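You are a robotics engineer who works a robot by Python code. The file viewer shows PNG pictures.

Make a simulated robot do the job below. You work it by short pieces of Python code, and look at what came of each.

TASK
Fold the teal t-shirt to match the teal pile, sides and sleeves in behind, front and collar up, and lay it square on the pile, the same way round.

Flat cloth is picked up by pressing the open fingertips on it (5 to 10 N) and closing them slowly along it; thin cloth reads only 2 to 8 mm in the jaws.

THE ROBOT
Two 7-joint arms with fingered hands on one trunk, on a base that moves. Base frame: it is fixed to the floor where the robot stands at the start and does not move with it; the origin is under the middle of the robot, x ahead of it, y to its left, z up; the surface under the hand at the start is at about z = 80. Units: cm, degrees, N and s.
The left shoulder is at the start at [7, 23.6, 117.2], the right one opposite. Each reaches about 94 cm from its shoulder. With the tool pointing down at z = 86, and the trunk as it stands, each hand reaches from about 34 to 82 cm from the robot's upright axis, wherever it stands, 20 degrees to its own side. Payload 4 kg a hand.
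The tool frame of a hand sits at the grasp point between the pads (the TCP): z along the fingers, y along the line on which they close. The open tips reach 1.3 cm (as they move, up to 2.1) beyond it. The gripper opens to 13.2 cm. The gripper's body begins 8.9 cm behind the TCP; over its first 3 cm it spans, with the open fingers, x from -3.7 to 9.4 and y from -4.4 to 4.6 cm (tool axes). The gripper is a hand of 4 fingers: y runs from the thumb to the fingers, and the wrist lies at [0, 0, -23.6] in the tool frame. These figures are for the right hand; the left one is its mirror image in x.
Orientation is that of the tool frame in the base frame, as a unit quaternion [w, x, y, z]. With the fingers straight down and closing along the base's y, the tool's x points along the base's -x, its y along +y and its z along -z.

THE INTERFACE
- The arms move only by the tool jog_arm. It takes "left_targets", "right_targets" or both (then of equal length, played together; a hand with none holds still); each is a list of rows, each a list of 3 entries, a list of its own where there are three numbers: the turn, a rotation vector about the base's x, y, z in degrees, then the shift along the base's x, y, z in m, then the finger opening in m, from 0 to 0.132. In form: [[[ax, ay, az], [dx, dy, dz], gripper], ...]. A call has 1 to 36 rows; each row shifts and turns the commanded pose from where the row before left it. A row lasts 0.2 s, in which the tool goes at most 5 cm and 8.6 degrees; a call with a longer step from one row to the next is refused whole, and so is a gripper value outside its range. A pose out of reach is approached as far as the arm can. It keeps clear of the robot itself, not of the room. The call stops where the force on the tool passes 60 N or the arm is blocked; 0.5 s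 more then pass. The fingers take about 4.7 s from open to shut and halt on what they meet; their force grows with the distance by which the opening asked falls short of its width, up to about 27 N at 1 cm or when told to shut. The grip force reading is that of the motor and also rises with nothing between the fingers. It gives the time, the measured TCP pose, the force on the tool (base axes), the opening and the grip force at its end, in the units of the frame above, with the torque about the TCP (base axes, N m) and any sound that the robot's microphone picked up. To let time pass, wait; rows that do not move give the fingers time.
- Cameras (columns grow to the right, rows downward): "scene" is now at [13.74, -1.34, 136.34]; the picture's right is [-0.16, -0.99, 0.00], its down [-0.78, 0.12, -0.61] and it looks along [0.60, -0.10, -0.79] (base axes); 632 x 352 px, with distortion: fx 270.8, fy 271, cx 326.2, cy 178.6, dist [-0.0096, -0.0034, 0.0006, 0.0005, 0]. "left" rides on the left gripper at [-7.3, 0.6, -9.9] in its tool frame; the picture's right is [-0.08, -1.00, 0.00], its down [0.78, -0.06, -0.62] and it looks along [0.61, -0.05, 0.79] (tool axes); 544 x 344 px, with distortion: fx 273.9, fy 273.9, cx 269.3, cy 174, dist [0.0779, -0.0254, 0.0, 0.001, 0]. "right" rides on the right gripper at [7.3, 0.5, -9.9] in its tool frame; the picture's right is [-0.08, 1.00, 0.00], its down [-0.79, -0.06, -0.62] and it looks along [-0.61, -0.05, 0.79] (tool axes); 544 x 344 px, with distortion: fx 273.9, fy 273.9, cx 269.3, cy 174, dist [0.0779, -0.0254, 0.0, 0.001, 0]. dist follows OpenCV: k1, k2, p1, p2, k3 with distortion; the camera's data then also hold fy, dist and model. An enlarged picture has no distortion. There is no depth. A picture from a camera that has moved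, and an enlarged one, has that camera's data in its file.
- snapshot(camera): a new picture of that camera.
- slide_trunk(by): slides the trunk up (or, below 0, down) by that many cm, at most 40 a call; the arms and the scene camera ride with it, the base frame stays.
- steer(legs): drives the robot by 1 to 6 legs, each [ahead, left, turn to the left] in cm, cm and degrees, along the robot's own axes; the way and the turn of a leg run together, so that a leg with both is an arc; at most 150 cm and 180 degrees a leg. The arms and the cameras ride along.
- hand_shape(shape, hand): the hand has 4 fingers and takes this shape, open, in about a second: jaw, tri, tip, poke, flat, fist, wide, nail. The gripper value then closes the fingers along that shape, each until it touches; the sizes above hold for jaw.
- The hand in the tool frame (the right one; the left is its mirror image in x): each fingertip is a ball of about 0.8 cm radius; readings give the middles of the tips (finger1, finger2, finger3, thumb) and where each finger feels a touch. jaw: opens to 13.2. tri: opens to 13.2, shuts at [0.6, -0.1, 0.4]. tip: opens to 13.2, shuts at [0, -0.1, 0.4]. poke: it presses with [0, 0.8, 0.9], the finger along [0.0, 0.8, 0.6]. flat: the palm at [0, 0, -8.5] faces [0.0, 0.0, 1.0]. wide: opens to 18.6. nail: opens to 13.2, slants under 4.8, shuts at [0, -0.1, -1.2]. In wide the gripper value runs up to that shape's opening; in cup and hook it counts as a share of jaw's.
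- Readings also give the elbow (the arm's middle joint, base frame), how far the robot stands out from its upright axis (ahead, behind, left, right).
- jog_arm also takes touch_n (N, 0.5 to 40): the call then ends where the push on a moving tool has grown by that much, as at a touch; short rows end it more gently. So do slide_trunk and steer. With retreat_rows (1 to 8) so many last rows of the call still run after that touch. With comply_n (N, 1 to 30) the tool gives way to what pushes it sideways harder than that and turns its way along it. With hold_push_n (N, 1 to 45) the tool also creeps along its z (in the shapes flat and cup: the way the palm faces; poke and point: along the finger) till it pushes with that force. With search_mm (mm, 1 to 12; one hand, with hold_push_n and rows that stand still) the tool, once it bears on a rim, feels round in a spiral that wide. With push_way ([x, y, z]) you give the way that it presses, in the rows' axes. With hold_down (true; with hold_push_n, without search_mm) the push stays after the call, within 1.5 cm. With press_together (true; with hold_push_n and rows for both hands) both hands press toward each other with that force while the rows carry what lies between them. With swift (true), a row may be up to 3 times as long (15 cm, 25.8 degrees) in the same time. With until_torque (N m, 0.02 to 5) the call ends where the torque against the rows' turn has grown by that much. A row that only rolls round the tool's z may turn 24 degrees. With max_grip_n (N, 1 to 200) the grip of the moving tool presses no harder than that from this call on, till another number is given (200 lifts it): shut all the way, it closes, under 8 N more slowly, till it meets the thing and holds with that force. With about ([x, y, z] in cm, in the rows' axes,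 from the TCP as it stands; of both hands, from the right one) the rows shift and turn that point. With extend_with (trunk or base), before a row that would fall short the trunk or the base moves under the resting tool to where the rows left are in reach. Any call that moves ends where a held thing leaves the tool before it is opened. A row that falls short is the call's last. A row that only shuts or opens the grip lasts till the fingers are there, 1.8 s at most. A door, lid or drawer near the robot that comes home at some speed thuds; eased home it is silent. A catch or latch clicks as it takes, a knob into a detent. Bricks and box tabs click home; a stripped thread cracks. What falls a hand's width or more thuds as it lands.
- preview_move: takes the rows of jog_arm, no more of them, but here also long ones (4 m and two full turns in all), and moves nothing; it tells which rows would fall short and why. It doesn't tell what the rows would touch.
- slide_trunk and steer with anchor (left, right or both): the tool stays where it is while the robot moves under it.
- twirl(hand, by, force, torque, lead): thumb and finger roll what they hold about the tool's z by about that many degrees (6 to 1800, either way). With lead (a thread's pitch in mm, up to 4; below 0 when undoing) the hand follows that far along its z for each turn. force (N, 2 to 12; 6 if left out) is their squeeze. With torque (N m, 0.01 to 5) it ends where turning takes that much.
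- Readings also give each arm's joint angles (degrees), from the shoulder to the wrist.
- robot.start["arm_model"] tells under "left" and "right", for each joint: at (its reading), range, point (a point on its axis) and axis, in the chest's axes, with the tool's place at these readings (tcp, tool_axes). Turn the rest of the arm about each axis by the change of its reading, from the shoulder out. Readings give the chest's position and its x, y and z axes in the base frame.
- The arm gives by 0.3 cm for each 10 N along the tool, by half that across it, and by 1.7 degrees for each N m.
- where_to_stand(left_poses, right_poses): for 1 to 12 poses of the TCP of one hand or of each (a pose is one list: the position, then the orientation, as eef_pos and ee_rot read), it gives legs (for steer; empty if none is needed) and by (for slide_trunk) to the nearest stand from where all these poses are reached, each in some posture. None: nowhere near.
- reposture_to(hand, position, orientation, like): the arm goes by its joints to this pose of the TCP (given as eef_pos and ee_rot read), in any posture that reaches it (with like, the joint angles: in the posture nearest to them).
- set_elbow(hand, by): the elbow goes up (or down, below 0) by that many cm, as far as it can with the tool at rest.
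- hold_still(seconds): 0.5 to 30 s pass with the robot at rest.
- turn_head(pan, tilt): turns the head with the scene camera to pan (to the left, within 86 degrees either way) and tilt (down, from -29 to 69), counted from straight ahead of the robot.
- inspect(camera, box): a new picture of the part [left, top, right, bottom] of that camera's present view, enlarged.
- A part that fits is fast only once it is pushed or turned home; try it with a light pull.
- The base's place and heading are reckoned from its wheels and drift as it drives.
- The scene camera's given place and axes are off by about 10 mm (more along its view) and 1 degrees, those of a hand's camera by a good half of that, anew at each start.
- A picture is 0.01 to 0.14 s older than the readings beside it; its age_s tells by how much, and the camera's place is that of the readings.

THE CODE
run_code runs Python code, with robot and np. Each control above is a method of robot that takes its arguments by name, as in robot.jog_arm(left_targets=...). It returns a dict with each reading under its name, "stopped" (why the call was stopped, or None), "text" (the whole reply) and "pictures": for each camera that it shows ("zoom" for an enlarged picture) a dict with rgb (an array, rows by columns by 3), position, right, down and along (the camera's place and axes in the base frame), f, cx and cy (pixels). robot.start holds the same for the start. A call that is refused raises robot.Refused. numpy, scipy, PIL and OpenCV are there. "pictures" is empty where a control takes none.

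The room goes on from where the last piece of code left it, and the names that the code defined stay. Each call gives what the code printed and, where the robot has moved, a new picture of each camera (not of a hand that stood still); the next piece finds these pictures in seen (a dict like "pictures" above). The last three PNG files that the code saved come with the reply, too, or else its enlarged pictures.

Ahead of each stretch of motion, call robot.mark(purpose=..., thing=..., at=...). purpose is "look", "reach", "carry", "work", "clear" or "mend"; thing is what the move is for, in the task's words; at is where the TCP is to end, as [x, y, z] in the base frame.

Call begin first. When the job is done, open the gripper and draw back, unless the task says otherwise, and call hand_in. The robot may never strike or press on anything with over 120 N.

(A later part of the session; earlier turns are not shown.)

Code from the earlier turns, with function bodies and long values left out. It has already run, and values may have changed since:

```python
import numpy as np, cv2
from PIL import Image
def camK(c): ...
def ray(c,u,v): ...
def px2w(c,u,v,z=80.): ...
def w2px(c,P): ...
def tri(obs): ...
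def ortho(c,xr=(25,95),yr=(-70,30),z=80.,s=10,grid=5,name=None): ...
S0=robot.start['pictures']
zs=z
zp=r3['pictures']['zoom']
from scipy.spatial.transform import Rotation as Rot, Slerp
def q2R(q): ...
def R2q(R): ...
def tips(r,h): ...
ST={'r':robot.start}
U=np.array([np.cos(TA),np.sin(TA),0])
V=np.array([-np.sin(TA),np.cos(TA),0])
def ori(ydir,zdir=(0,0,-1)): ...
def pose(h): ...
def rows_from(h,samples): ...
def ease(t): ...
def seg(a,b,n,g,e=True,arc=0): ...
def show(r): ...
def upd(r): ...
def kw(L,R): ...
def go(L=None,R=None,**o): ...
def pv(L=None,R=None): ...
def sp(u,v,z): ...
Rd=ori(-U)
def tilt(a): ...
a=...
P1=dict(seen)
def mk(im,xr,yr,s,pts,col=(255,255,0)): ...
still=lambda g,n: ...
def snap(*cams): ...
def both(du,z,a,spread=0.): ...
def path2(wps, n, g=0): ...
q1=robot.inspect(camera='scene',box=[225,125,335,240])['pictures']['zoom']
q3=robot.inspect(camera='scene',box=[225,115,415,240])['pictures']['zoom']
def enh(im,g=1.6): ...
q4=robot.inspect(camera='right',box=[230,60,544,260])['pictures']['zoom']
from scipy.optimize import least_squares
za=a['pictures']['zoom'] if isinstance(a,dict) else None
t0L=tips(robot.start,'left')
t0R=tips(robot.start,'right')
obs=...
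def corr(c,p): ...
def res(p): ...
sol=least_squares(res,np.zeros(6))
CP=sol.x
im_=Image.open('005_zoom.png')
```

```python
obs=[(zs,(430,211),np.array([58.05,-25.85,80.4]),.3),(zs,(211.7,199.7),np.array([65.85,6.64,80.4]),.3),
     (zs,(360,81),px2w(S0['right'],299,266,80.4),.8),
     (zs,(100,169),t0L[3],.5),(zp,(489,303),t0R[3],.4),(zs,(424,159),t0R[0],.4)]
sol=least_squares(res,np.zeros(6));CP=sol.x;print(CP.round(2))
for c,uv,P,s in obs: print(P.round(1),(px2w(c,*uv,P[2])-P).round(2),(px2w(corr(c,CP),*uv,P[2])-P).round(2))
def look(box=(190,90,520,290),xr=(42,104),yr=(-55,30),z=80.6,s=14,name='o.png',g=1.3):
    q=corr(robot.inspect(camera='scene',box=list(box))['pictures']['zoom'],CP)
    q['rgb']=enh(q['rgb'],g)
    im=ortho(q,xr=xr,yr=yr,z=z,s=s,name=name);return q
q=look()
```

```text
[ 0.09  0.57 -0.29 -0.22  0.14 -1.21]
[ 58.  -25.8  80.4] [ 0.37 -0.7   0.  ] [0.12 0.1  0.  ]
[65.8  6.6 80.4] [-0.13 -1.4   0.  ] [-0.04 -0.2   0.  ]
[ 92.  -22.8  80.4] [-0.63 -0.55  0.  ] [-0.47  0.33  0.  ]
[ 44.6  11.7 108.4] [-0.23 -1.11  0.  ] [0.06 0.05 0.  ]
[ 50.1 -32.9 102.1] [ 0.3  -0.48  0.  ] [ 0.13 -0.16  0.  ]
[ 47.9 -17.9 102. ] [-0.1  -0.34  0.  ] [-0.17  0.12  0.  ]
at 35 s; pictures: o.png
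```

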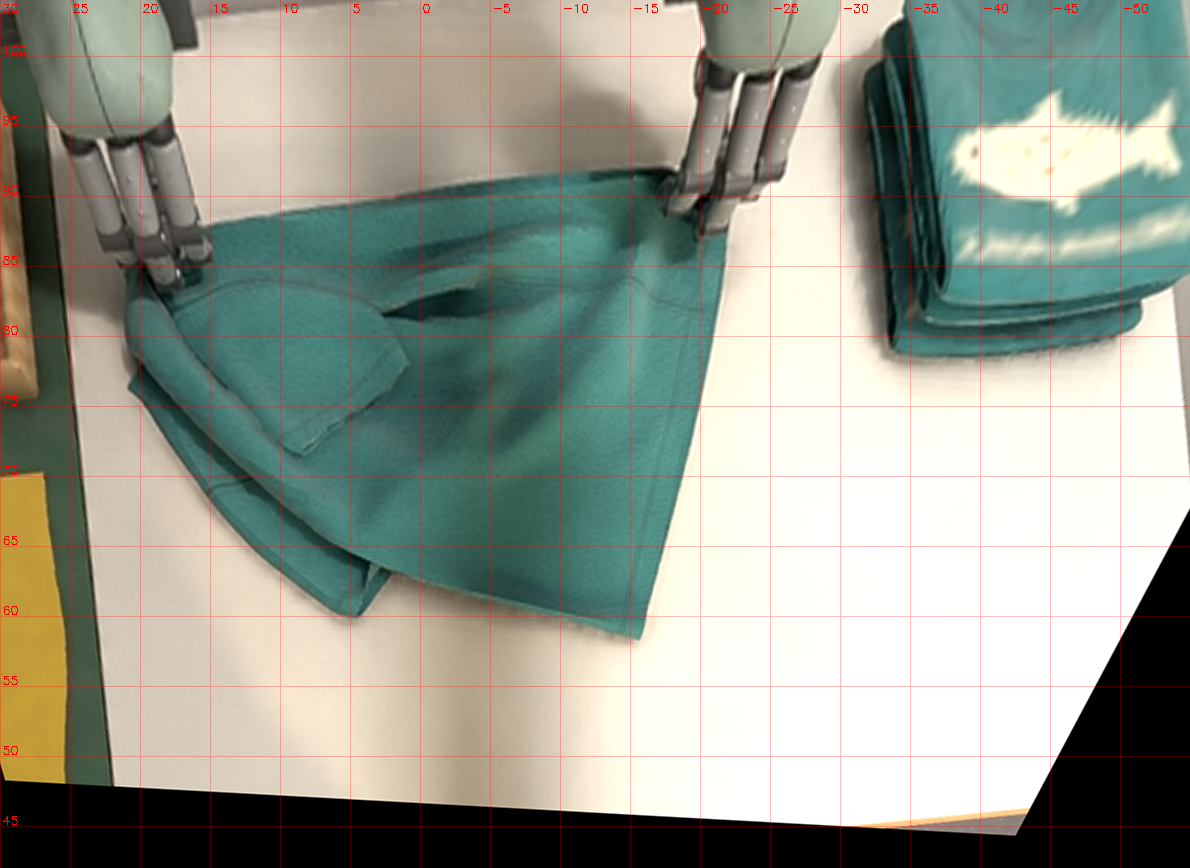

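```python
def Rz(a): return Rot.from_rotvec([0,0,np.radians(a)])
def chain(h,wps,e=True):
    # wps: (pos,R,g,n)
    o=[];p=pose(h)
    for P,Q,g,n in wps: o+=seg(p,(np.array(P,float),Q),n,g,e=e);p=(np.array(P,float),Q)
    return o
robot.mark(purpose='mend',thing='teal t-shirt (draw the pleated near sleeve out flat)',at=[55.4,10.,81.8])
p0,R0=pose('right')
Rs=Rz(-46)*Rd
S=chain('right',[(p0,R0,3,3),(p0+[0,0,2],R0,3,2),(p0+[-3,2,7],Rz(-5)*Rd,3,3),([64.5,5.5,88],Rz(-42)*Rd,0.8,9),([63.7,7.3,84],Rs,0.8,3)],e=False)
pv(None,S)
r=go(None,S)
```

```text
every row is in reach
right fingertips at the last pose, as now bent (base frame): [[62.7, 5.2, 84.2], [62.4, 8.4, 83.3], [65.4, 9.0, 83.9], [63.6, 7.5, 84.1]]
stopped None t 40.2
left [84.07, 17.09, 82.6] F [0.3, -0.7, 0.2] w 0.0 gf 27.0 J [100.0, -2.0, -136.7, 43.8, -65.1, 43.4, -40.5] tips [[-2.3, -0.63, -0.11], [0.02, 1.76, 0.69], [2.28, -0.65, -0.06], [0.0, 0.31, -0.21]]
right [63.65, 7.42, 84.02] F [-0.2, -0.1, 0.2] w 0.71 gf 0.1 J [103.8, 3.9, -109.3, 98.1, -69.9, 11.3, 49.5] tips [[2.27, 1.2, 0.49], [0.01, 1.21, 0.54], [-2.31, 1.24, 0.67], [0.05, -1.32, 0.41]]
at 40 s; pictures: scene, right
```

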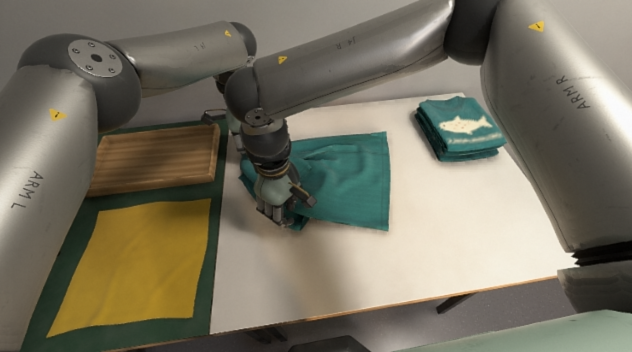

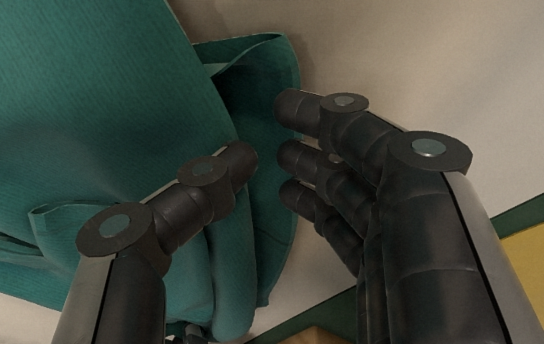

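```python
def hview(h,c=None,half=13,z=80.5,s=26,name=None,g=1.5):
    c=dict(c or robot.snapshot(camera=h)['pictures'][h]);c['rgb']=enh(c['rgb'],g)
    p=pose(h)[0];xr=(round(p[0]-half),round(p[0]+half));yr=(round(p[1]-half),round(p[1]+half))
    im=mk(ortho(c,xr=xr,yr=yr,z=z,s=s),xr,yr,s,tips(ST['r'],h))
    if name: Image.fromarray(im).save(name)
    return im
hview('right',seen['right'],name='h.png')
```

```text
at 40 s; pictures: h.png
```

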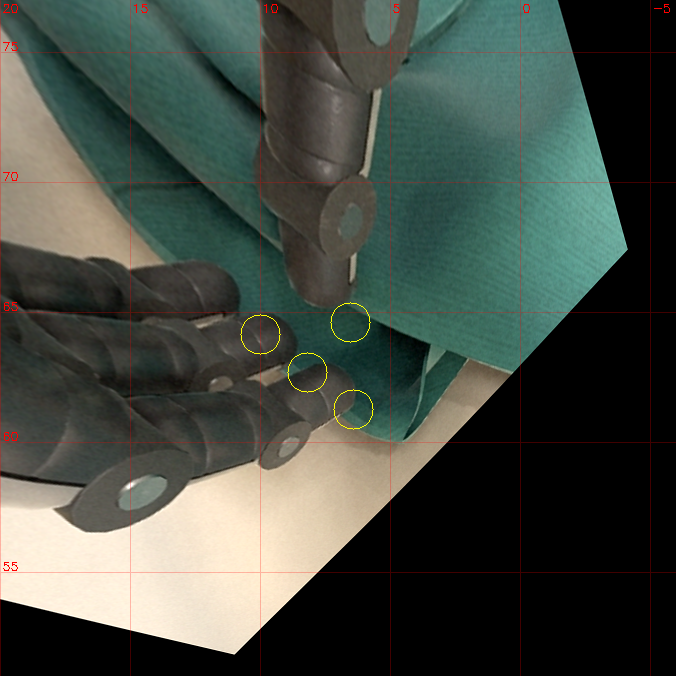

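```python
S=chain('right',[([64.0,7.3,82.1],Rs,0.3,2)])
r=go(None,S)
r=upd(robot.jog_arm(right_targets=still(0.3,3),hold_push_n=5));show(r)
p0,R0=pose('right')
S=chain('right',[(p0+[-8.3,3.0,0],Rz(-12)*R0,0.3,9)])
r=go(None,S,hold_push_n=5)
q=look()
```

```text
stopped None t 41.0
left [84.07, 17.07, 82.59] F [0.4, -0.7, 0.4] w 0.0 gf 26.7 J [100.0, -2.0, -136.7, 43.8, -65.1, 43.4, -40.5] tips [[-2.3, -0.63, -0.11], [0.02, 1.76, 0.69], [2.28, -0.65, -0.06], [0.0, 0.31, -0.21]]
right [64.04, 7.25, 82.09] F [-0.2, -0.1, 0.4] w 0.31 gf 0.2 J [101.9, 3.6, -110.8, 97.1, -68.9, 9.2, 48.7] tips [[2.29, 0.94, 0.57], [-0.03, 0.95, 0.55], [-2.28, 0.96, 0.7], [-0.09, -1.08, 0.42]]
stopped None t 42.0
left [84.05, 17.07, 82.62] F [0.3, -0.8, 0.2] w 0.0 gf 27.3 J [100.0, -2.0, -136.7, 43.8, -65.1, 43.4, -40.5] tips [[-2.3, -0.63, -0.11], [0.02, 1.76, 0.69], [2.28, -0.65, -0.06], [0.0, 0.31, -0.21]]
right [64.06, 7.28, 81.85] F [-0.3, -1.0, 4.4] w 0.27 gf 0.1 J [101.6, 3.4, -111.0, 96.9, -68.7, 8.8, 48.6] tips [[2.29, 0.94, 0.57], [-0.03, 0.95, 0.55], [-2.28, 0.96, 0.7], [-0.09, -1.08, 0.42]]
stopped None t 44.3
left [84.02, 17.07, 82.63] F [-0.4, -0.6, 0.1] w 0.0 gf 27.1 J [100.0, -2.1, -136.7, 43.7, -65.1, 43.5, -40.5] tips [[-2.35, -0.73, -0.08], [-0.04, 1.64, 0.77], [2.32, -0.64, -0.1], [-0.02, 0.47, -0.16]]
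right [55.87, 10.29, 81.88] F [2.3, -1.1, 7.7] w 0.2 gf 0.0 J [98.9, -2.0, -105.5, 104.9, -72.9, 4.1, 74.3] tips [[2.29, 0.94, 0.57], [0.01, 0.98, 0.44], [-2.3, 1.05, 0.47], [-0.09, -1.08, 0.42]]
at 44 s; pictures: scene, right, o.png
```

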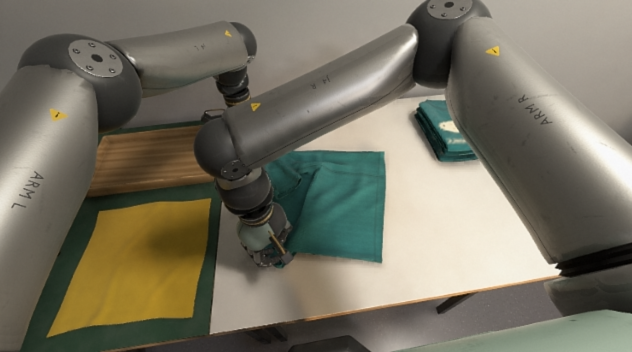

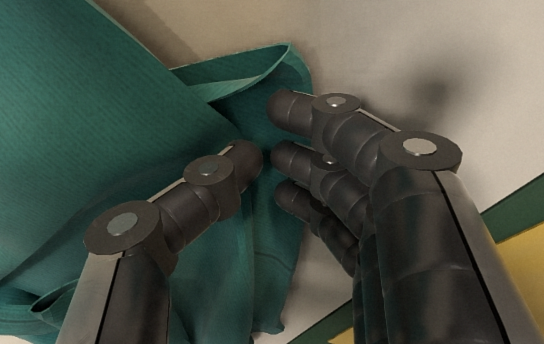

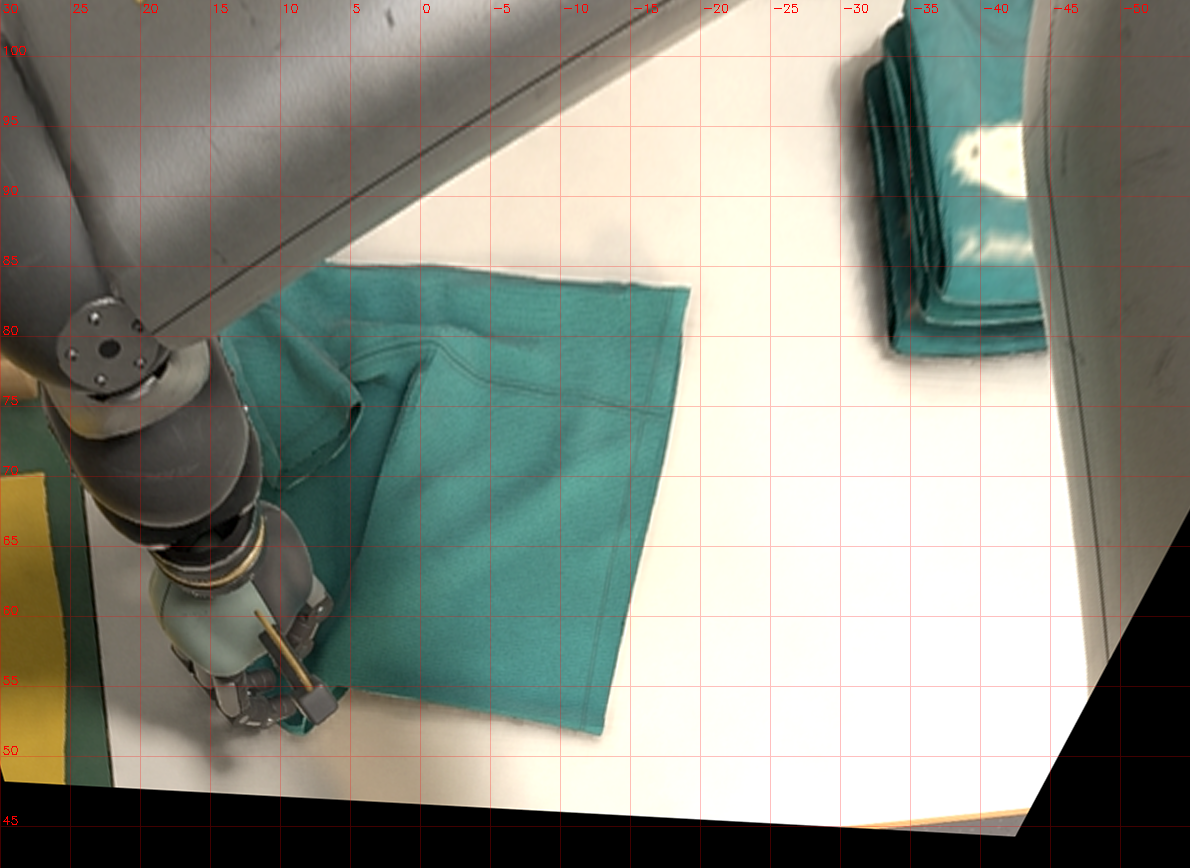

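```python
P=snap('left','right')
Image.fromarray(np.hstack([enh(P['left']['rgb'],1.0),enh(P['right']['rgb'])])).resize((1632,516),Image.BICUBIC).save('hands.png')
```

```text
at 44 s; pictures: hands.png
```

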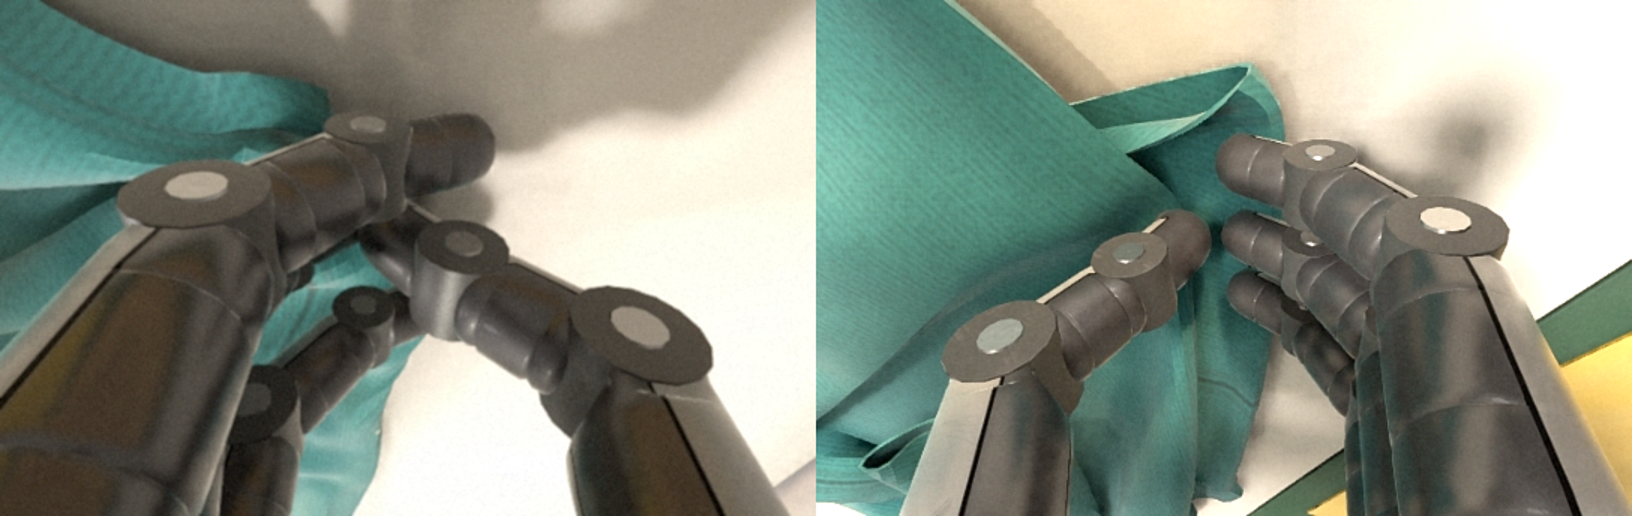

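```python
c=P['right']
for n_,uv in dict(armB=(294,269),neckB=(283,332),tipB=(296,47)).items(): print(n_,px2w(c,*uv,80.7).round(1))
hview('right',c,half=22,s=18,name='h.png')
Ry=ori(V)
def lean(a,f=0,R0=None): # a>0: fingers point to -V ; f>0: fingers point ahead
    return Rot.from_rotvec(-V*np.radians(f))*Rot.from_rotvec(-U*np.radians(a))*(Ry if R0 is None else R0)
print(lean(30).apply([0,0,1]))
for a_,f in((0,0),(0,25),(30,20),(50,20)):
    print('---',a_,f)
    pv([([82,17,88],Ry,0),([82,0,105],lean(a_/2,f/2),0),([83,-20,122],lean(a_,f),0),([81,0,102],lean(a_,f/2),0),([79,17,83],lean(35,0),0)],
       [([62,17,88],Ry,0),([58,-2,105],lean(a_/2,f/2),0),([56,-23,122],lean(a_,f),0),([54,-3,102],lean(a_,f/2),0),([52,14,83],lean(35,0),0)])
```

```text
armB [63.  17.  80.7]
neckB [71.3 22.  80.7]
tipB [51.5  8.5 80.7]
[ 0.05399968 -0.49707548 -0.8660254 ]
--- 0 0
left hand would fall short: row 2, 3, 4 (row 2: the arm would meet the robot's body; short by 1.0 cm and 0.0 degrees; another posture of the arm reaches the last pose; with extend_with the robot looks for a place from which the rows are in reach)
right hand would fall short: row 3, 5 (row 3: joint 1, 5 at its end (1 is at the shoulder); short by 4.6 cm and 0.0 degrees; no clear posture reaches the last pose from here; it does with the base 0.0 cm ahead and 20.0 to the left; it does with the tool turned by [30.0, 3.0, 0.0] degrees about the base axes; with extend_with the robot looks for a place from which the rows are in reach)
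left fingertips at the last pose, as now bent (base frame): [[81.4, 16.6, 83.6], [78.9, 17.8, 81.4], [76.8, 16.1, 83.4], [79.0, 17.4, 82.9]]
right fingertips at the last pose, as now bent (base frame): [[49.5, 14.3, 81.7], [51.8, 14.5, 81.7], [54.1, 14.8, 81.7], [52.0, 12.8, 83.0]]
--- 0 25
left hand would fall short: row 3, 4 (row 3: the arm would meet the robot's body; short by 20.0 cm and 9.0 degrees; another posture of the arm reaches the last pose; with extend_with the robot looks for a place from which the rows are in reach)
right hand would fall short: row 3, 5 (row 3: joint 1, 5 at its end (1 is at the shoulder); short by 4.7 cm and 2.0 degrees; no clear posture reaches the last pose from here; it does with the base 0.0 cm ahead and 20.0 to the left; it does with the tool turned by [30.0, 3.0, 0.0] degrees about the base axes; with extend_with the robot looks for a place from which the rows are in reach)
left fingertips at the last pose, as now bent (base frame): [[81.4, 16.6, 83.6], [78.9, 17.8, 81.4], [76.8, 16.1, 83.4], [79.0, 17.4, 82.9]]
right fingertips at the last pose, as now bent (base frame): [[49.5, 14.3, 81.7], [51.8, 14.5, 81.7], [54.1, 14.8, 81.7], [52.0, 12.8, 83.0]]
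--- 30 20
right hand would fall short: row 3, 4, 5 (row 3: joint 1, 5 at its end (1 is at the shoulder); short by 7.3 cm and 5.0 degrees; no clear posture reaches the last pose from here; it does with the base 0.0 cm ahead and 20.0 to the left; it does with the tool turned by [30.0, 3.0, 0.0] degrees about the base axes; with extend_with the robot looks for a place from which the rows are in reach)
left fingertips at the last pose, as now bent (base frame): [[81.4, 16.6, 83.6], [78.9, 17.8, 81.4], [76.8, 16.1, 83.4], [79.0, 17.4, 82.9]]
right fingertips at the last pose, as now bent (base frame): [[49.5, 14.3, 81.7], [51.8, 14.5, 81.7], [54.1, 14.8, 81.7], [52.0, 12.8, 83.0]]
--- 50 20
right hand would fall short: row 3, 4, 5 (row 3: joint 1, 5 at its end (1 is at the shoulder); short by 8.7 cm and 8.0 degrees; no clear posture reaches the last pose from here; it does with the base 0.0 cm ahead and 20.0 to the left; it does with the tool turned by [30.0, 3.0, 0.0] degrees about the base axes; with extend_with the robot looks for a place from which the rows are in reach)
left fingertips at the last pose, as now bent (base frame): [[81.4, 16.6, 83.6], [78.9, 17.8, 81.4], [76.8, 16.1, 83.4], [79.0, 17.4, 82.9]]
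right fingertips at the last pose, as now bent (base frame): [[49.5, 14.3, 81.7], [51.8, 14.5, 81.7], [54.1, 14.8, 81.7], [52.0, 12.8, 83.0]]
at 44 s; pictures: scene, h.png
```

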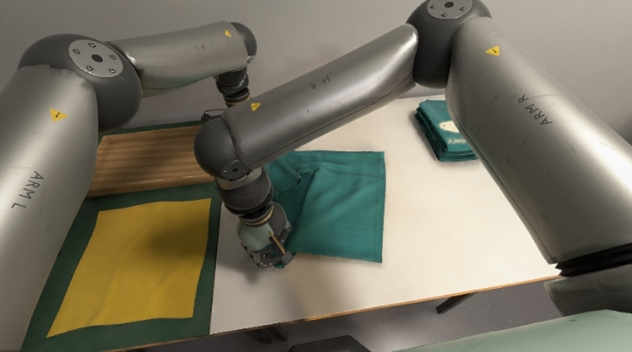

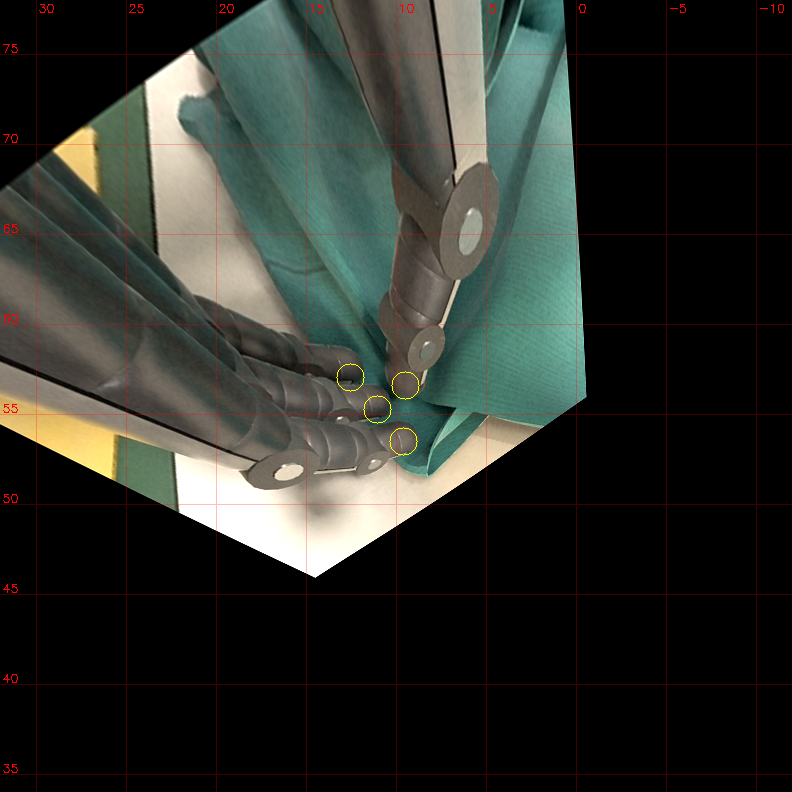

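```python
robot.mark(purpose='mend',thing='teal t-shirt (take it by the far sleeve and side seam to shake out the twist)',at=[74.8,-14.9,81.8])
pl,Rl=pose('left');pr,Rr=pose('right')
RhL=Rz(-12)*Rd;RhR=Rz(-16)*Rd
SL=chain('left',[(pl,Rl,3.2,4),(pl+[0,0,2.5],Rl,3.2,2),(pl+[-2,-1,6.5],Rz(-2)*Rd,3.2,3),([74,9.5,88],RhL,3.2,6)],e=False)
SR=chain('right',[(pr+[0,0,2],Rr,1,1),(pr+[2,-3,6],Rz(5)*Rr,3.2,3),([73.5,-13.5,88.5],RhR,3.2,9),([74.8,-14.9,87],RhR,3.2,2)],e=False)
p=pv(SL,SR)
if 'every row' in p['text']:
    r=go(SL,SR)
    q=look()
    Image.fromarray(np.hstack([hview('left',g=1.0),hview('right')])).save('h.png')
```

```text
every row is in reach
left fingertips at the last pose, as now bent (base frame): [[75.0, 11.6, 88.1], [72.3, 9.6, 87.2], [74.5, 7.1, 88.0], [73.5, 9.5, 88.2]]
right fingertips at the last pose, as now bent (base frame): [[73.3, -17.0, 86.2], [73.7, -14.8, 86.2], [74.1, -12.5, 86.2], [75.8, -15.1, 86.3]]
stopped None t 48.6
left [73.98, 9.48, 88.01] F [0.3, -0.5, -0.2] w 3.26 gf 0.0 J [111.0, 10.7, -118.4, 86.9, -66.6, 21.5, -26.0] tips [[-2.33, 2.44, 0.46], [-0.01, 2.32, 0.53], [2.3, 2.47, 0.56], [0.0, -2.62, 0.31]]
right [74.71, -14.86, 86.7] F [-0.1, -0.1, 0.2] w 3.16 gf 0.0 J [114.5, 31.0, -125.1, 99.6, -65.0, 17.1, -8.2] tips [[2.32, 2.38, 0.57], [-0.02, 2.38, 0.51], [-2.33, 2.4, 0.58], [0.01, -2.38, 0.27]]
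at 49 s; pictures: scene, right, left, o.png, h.png
```

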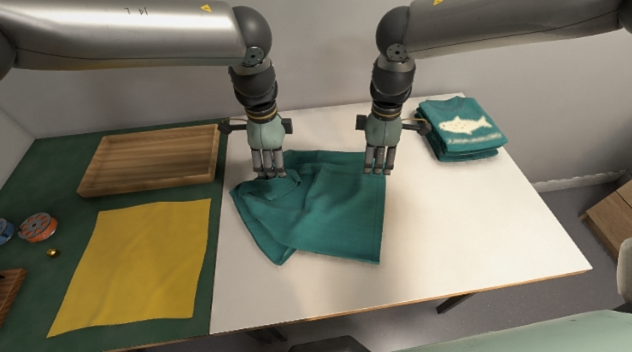

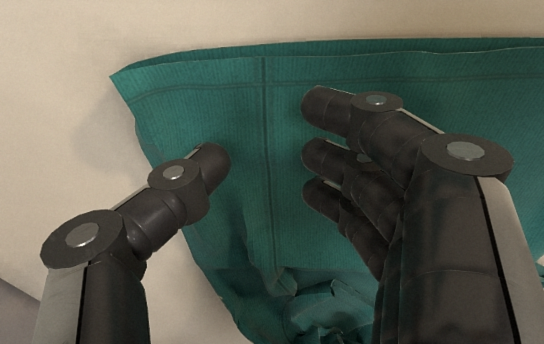

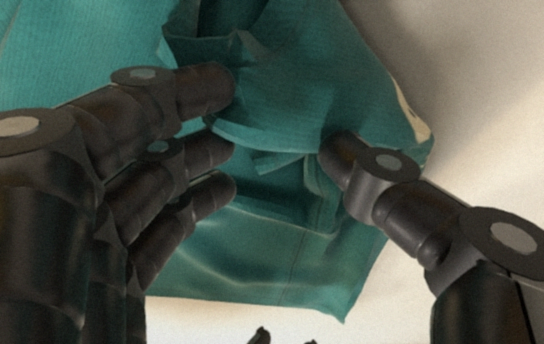

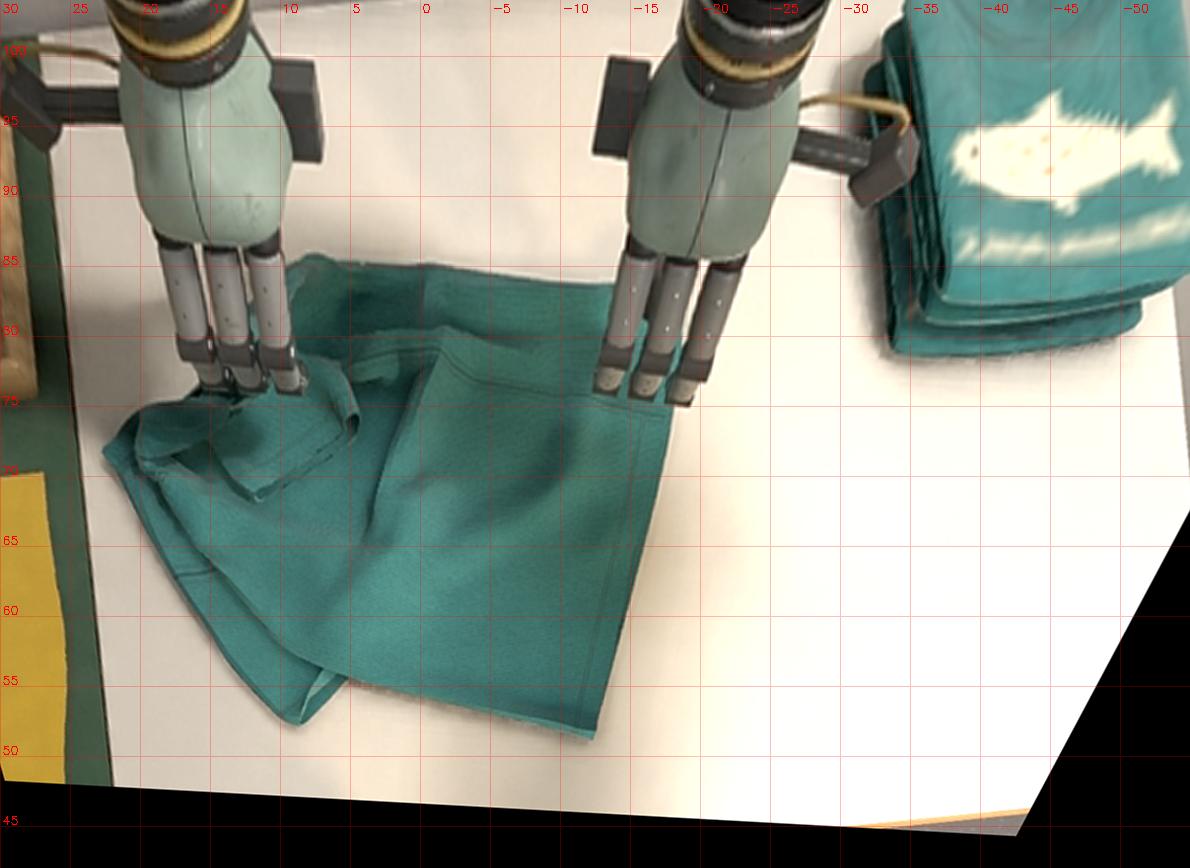

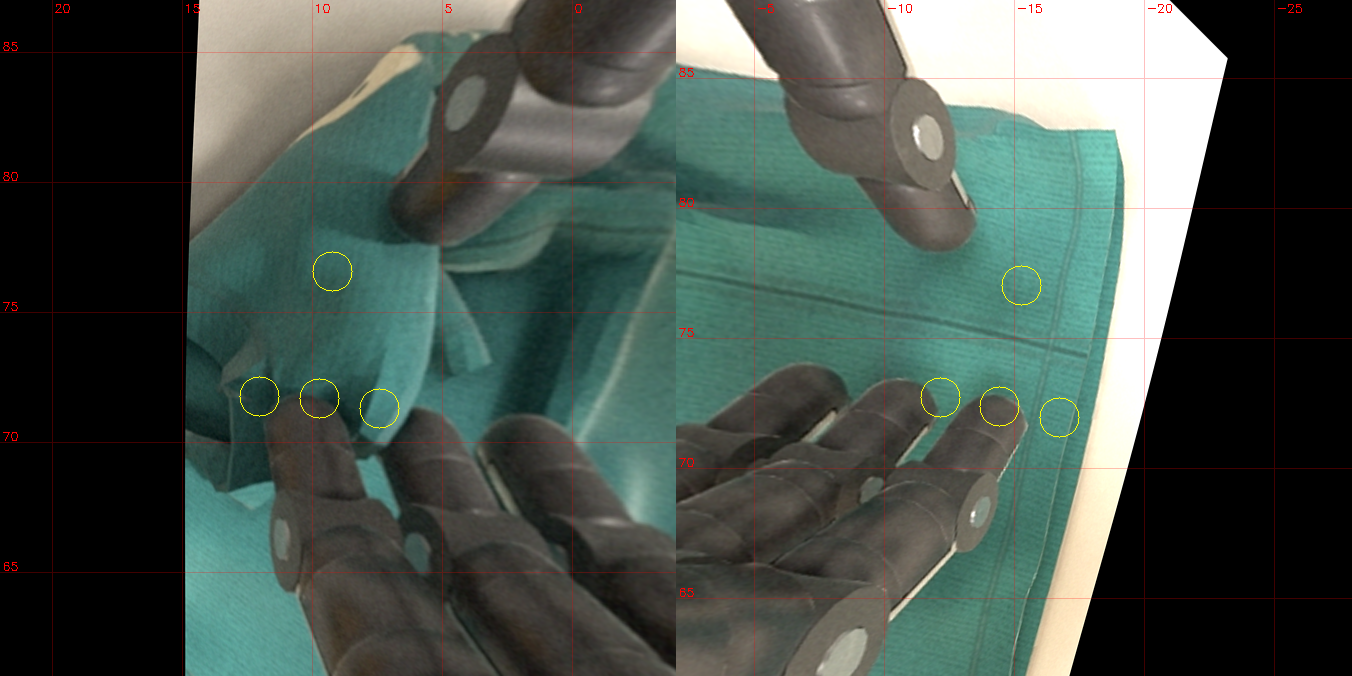

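```python
q1=robot.inspect(camera='scene',box=[220,140,330,220])['pictures']['zoom']
Image.fromarray(enh(q1['rgb'])).resize((1264,702),Image.BICUBIC).save('a.png')
q2=robot.inspect(camera='left',box=[120,0,460,260])['pictures']['zoom']
Image.fromarray(enh(q2['rgb'],1.4)).resize((1088,688),Image.BICUBIC).save('b.png')
q3=robot.inspect(camera='right',box=[210,240,400,344])['pictures']['zoom']
Image.fromarray(enh(q3['rgb'],1.8)).resize((1088,688),Image.BICUBIC).save('c.png')
```

```text
at 49 s; pictures: a.png, b.png, c.png
```

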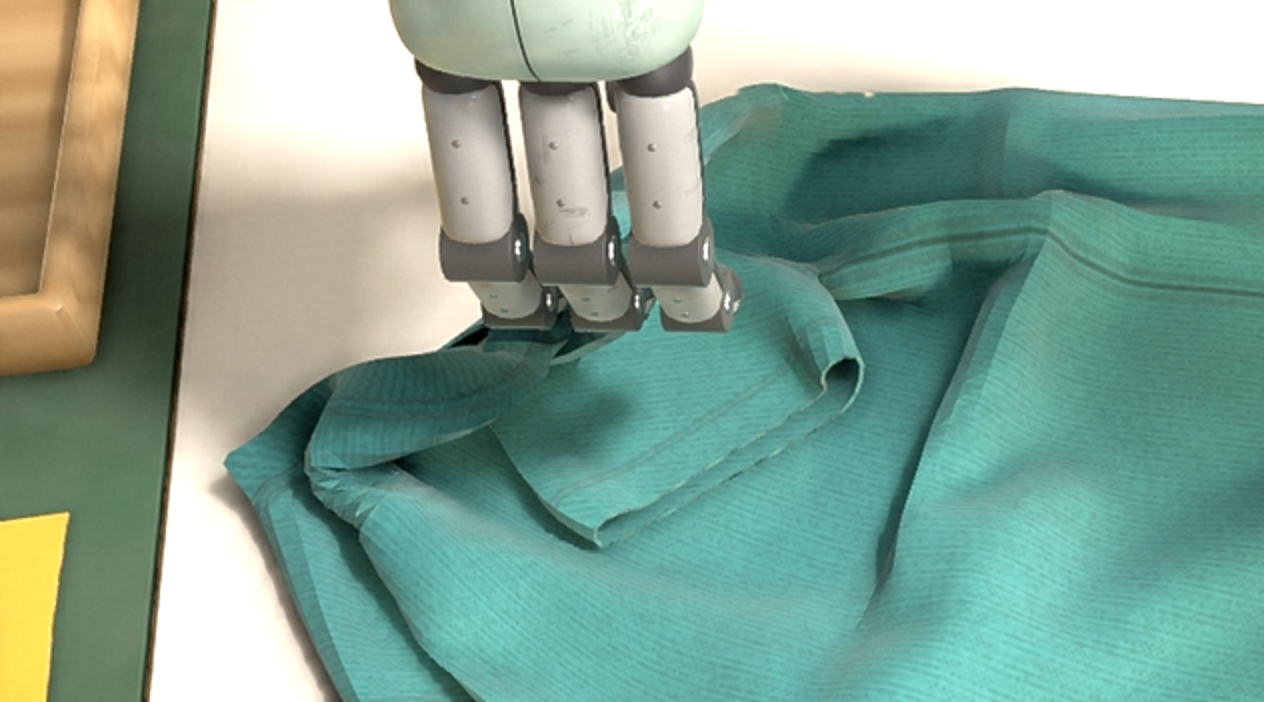

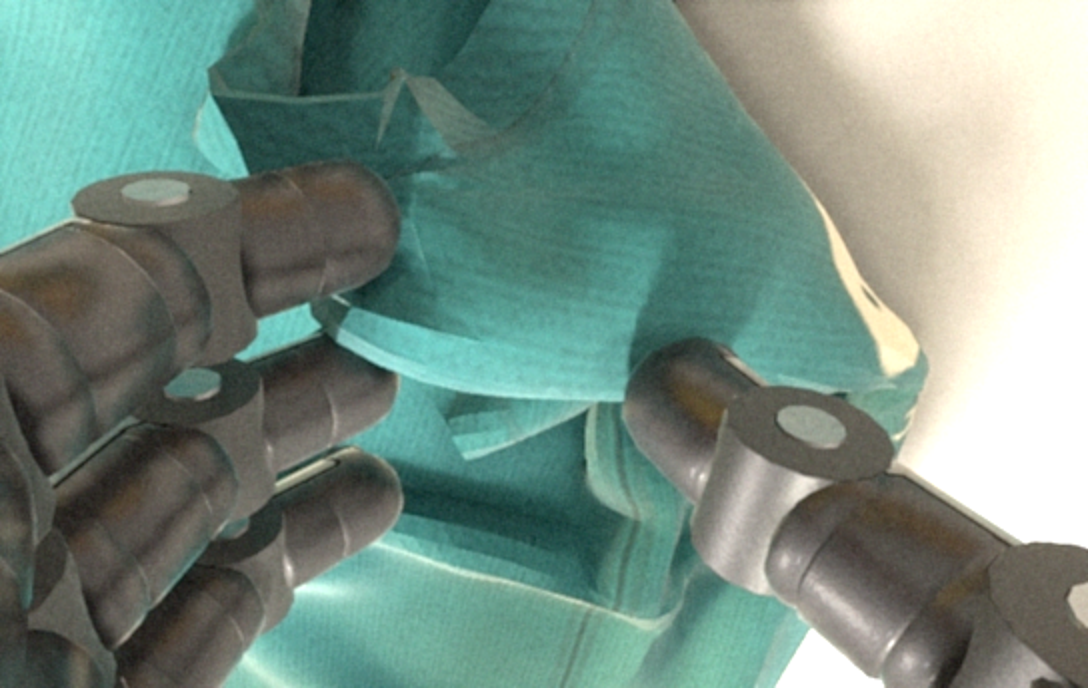

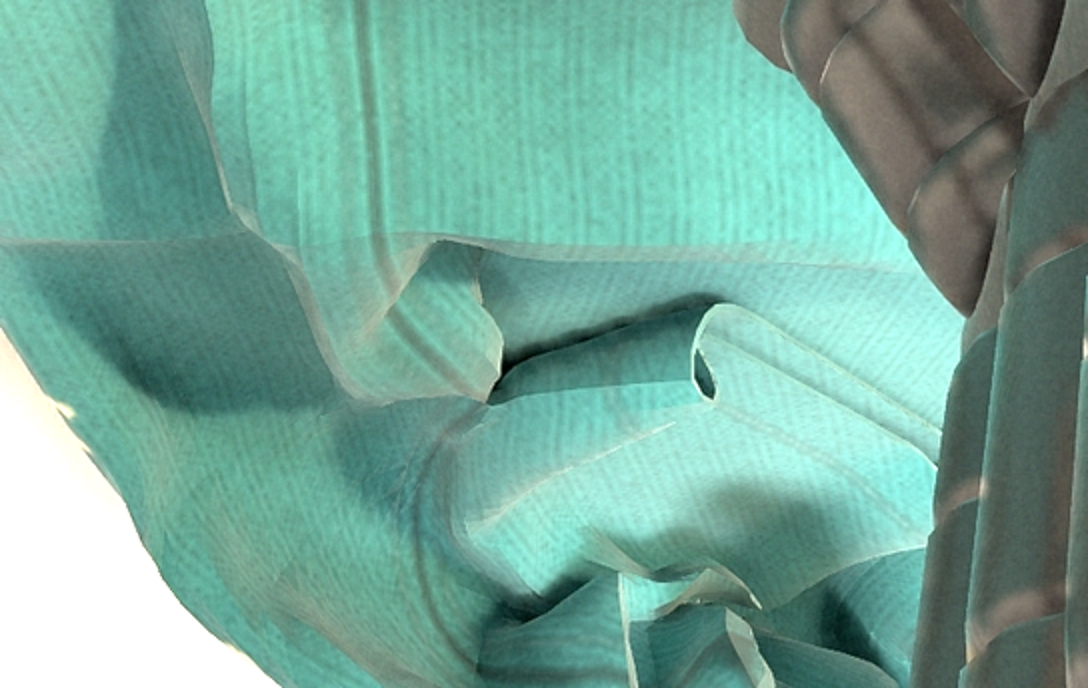

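```python
robot.mark(purpose='mend',thing='teal t-shirt (free the shoulder caught on a finger)',at=[83.,16.,88.])
SL=chain('left',[([83,16,87.5],Rz(-4)*Rd,10.5,13)])
p=pv(SL,None)
if 'every row' in p['text']:
    r=go(SL,None)
    q1=robot.inspect(camera='scene',box=[200,115,330,220])['pictures']['zoom']
    Image.fromarray(enh(q1['rgb'])).resize((1264,702),Image.BICUBIC).save('a.png')
```

```text
every row is in reach
left fingertips at the last pose, as now bent (base frame): [[80.6, 18.2, 87.0], [80.6, 15.9, 87.0], [80.7, 13.6, 87.0], [85.6, 16.1, 87.2]]
stopped None t 51.5
left [83.12, 15.91, 87.5] F [0.3, -0.4, -0.3] w 10.54 gf 0.0 J [107.0, 5.5, -126.7, 59.7, -67.2, 32.1, -38.8] tips [[-2.35, 6.02, 0.63], [0.02, 6.0, 0.61], [2.32, 5.99, 0.54], [-0.01, -6.24, 0.32]]
right [74.71, -14.86, 86.69] F [-0.1, -0.2, 0.2] w 3.16 gf 0.1 J [114.5, 31.0, -125.1, 99.7, -65.0, 17.1, -8.1] tips [[2.32, 2.38, 0.57], [-0.02, 2.38, 0.51], [-2.33, 2.4, 0.58], [0.01, -2.38, 0.27]]
at 52 s; pictures: scene, left, a.png
```

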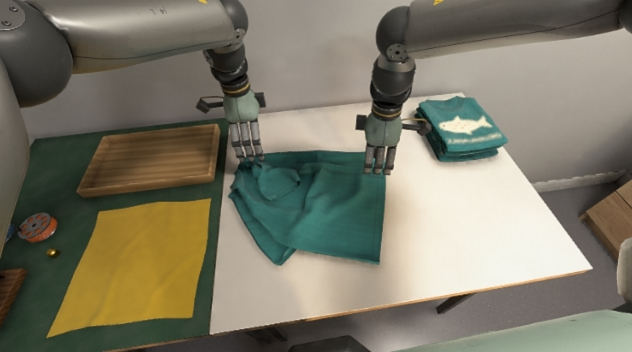

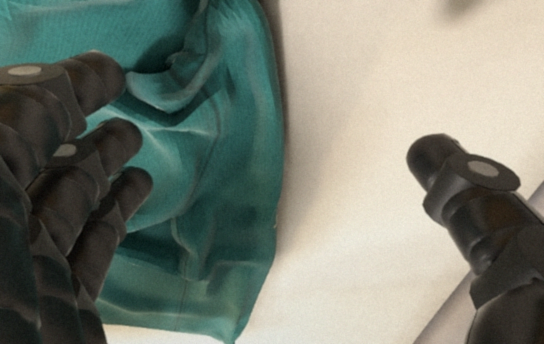

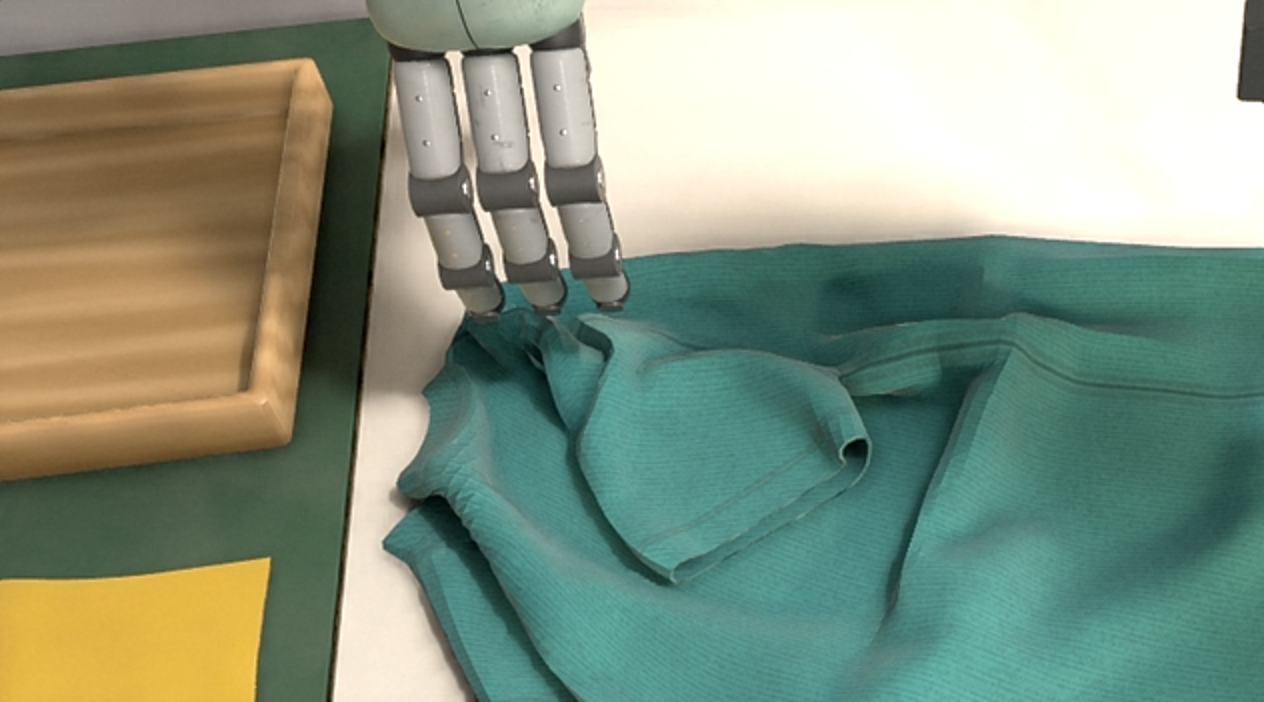

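```python
robot.mark(purpose='mend',thing='teal t-shirt (take it by the far sleeve and side seam to shake out the twist)',at=[73.5,10.,82.3])
SL=chain('left',[([80,14.5,91],Rz(-6)*Rd,3.2,6),([73.6,10,88.5],RhL,3.2,7)],e=False)
r=go(SL,None)
q1=robot.inspect(camera='scene',box=[200,115,330,220])['pictures']['zoom']
Image.fromarray(enh(q1['rgb'])).resize((1264,702),Image.BICUBIC).save('a.png')
hview('left',g=1.2,z=81.5,name='h.png')
```

```text
stopped None t 54.6
left [73.55, 10.1, 88.43] F [0.4, -0.1, -0.2] w 3.13 gf 0.0 J [111.9, 11.8, -118.3, 88.6, -67.0, 21.4, -25.5] tips [[-2.29, 2.39, 0.56], [0.04, 2.48, 0.47], [2.25, 2.35, 0.55], [-0.01, -2.63, 0.46]]
right [74.7, -14.87, 86.69] F [0.0, -0.1, 0.0] w 3.16 gf 0.0 J [114.6, 31.0, -125.0, 99.7, -65.0, 17.2, -8.2] tips [[2.32, 2.38, 0.57], [-0.02, 2.38, 0.51], [-2.33, 2.4, 0.58], [0.01, -2.38, 0.27]]
at 55 s; pictures: scene, left, a.png, h.png
```

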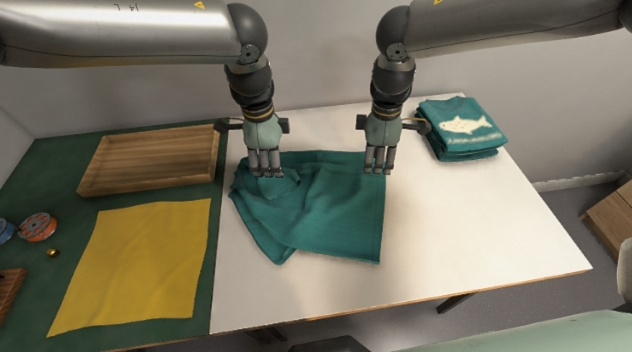

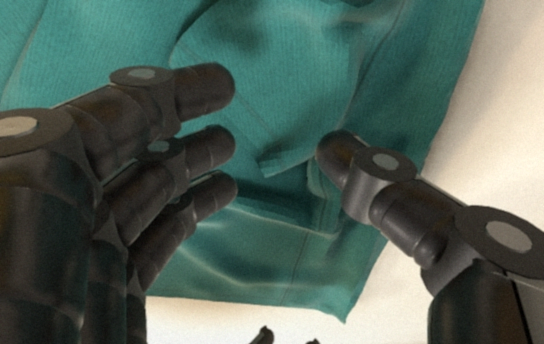

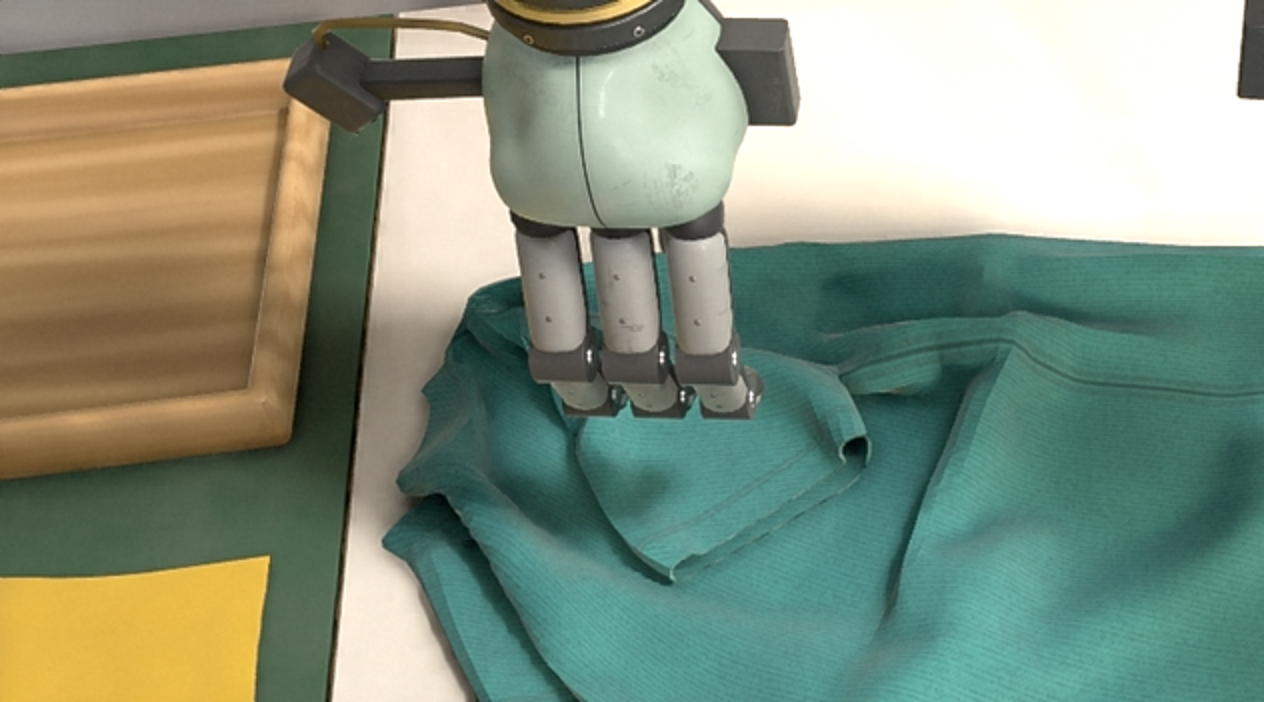

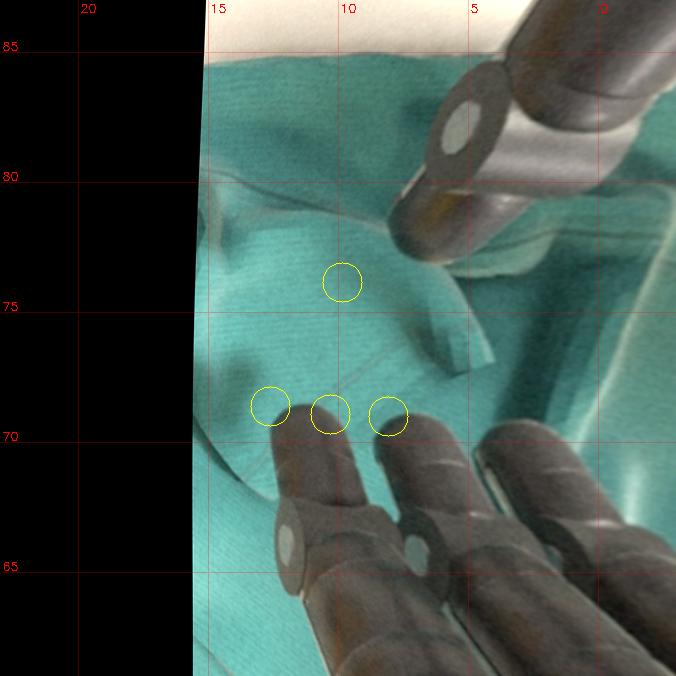

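```python
def T(yaw,a=0.7): return Rz(yaw)*tilt(a)
RhL=T(-12);RhR=T(-16)
SL=chain('left',[([73.3,12.2,82.6],RhL,3.2,4)]);SR=chain('right',[([75.0,-14.9,82.3],RhR,3.2,4)])
r=go(SL,SR)
r=upd(robot.jog_arm(left_targets=still(3.2,6),right_targets=still(3.2,6),hold_push_n=3));show(r);print(r['left_moment'],r['right_moment'])
rows=[[[0,0,0],[0,0,0],float(max(0,g))/100] for g in np.linspace(2.8,0,9)]+still(0,3)
r=upd(robot.jog_arm(left_targets=rows,right_targets=rows,hold_push_n=3,max_grip_n=12));show(r)
def hands(name='hands.png',gl=1.15,gr=1.6):
    P=snap('left','right')
    Image.fromarray(np.hstack([enh(P['left']['rgb'],gl),enh(P['right']['rgb'],gr)])).resize((1632,516),Image.BICUBIC).save(name);return P
P=hands()
```

```text
stopped None t 55.8
left [73.36, 12.25, 82.63] F [0.4, -0.2, -0.6] w 3.13 gf 0.0 J [106.4, 14.5, -120.9, 89.4, -62.8, 15.5, -27.4] tips [[-2.29, 2.39, 0.56], [0.04, 2.48, 0.47], [2.25, 2.35, 0.55], [-0.01, -2.63, 0.46]]
right [74.99, -14.88, 82.32] F [-0.2, -0.1, 0.2] w 3.16 gf 0.0 J [109.8, 30.3, -126.2, 98.6, -62.0, 12.0, -8.5] tips [[2.32, 2.38, 0.57], [-0.02, 2.38, 0.51], [-2.33, 2.4, 0.58], [0.01, -2.38, 0.27]]
stopped None t 57.5
left [73.37, 12.16, 81.93] F [0.1, -0.1, 0.6] w 3.13 gf 0.1 J [105.6, 14.2, -121.2, 88.9, -62.3, 15.0, -27.5] tips [[-2.29, 2.39, 0.56], [0.04, 2.48, 0.47], [2.25, 2.35, 0.55], [-0.01, -2.63, 0.46]]
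right [74.95, -14.91, 81.81] F [-0.1, 0.2, 1.9] w 3.2 gf 0.1 J [109.1, 30.4, -126.2, 98.2, -61.6, 11.7, -8.6] tips [[2.32, 2.38, 0.57], [-0.02, 2.38, 0.51], [-2.33, 2.4, 0.58], [0.01, -2.38, 0.27]]
[0.06, 0.02, 0.0] [0.04, 0.04, -0.01]
stopped None t 62.6
left [73.34, 12.16, 81.69] F [0.7, 0.0, 3.1] w 0.41 gf 12.3 J [105.3, 14.1, -121.2, 88.8, -62.2, 14.7, -27.5] tips [[-2.27, 0.55, 0.32], [0.03, 1.19, 0.4], [2.24, 0.44, 0.35], [0.0, -0.59, 0.06]]
right [74.99, -14.88, 81.7] F [0.3, -0.3, 3.8] w 0.24 gf 12.2 J [108.9, 30.3, -126.2, 98.1, -61.5, 11.6, -8.7] tips [[2.31, 0.36, 0.25], [-0.04, 1.05, 0.44], [-2.28, 0.49, 0.31], [-0.02, -0.76, 0.26]]
at 63 s; pictures: scene, right, left, hands.png
```

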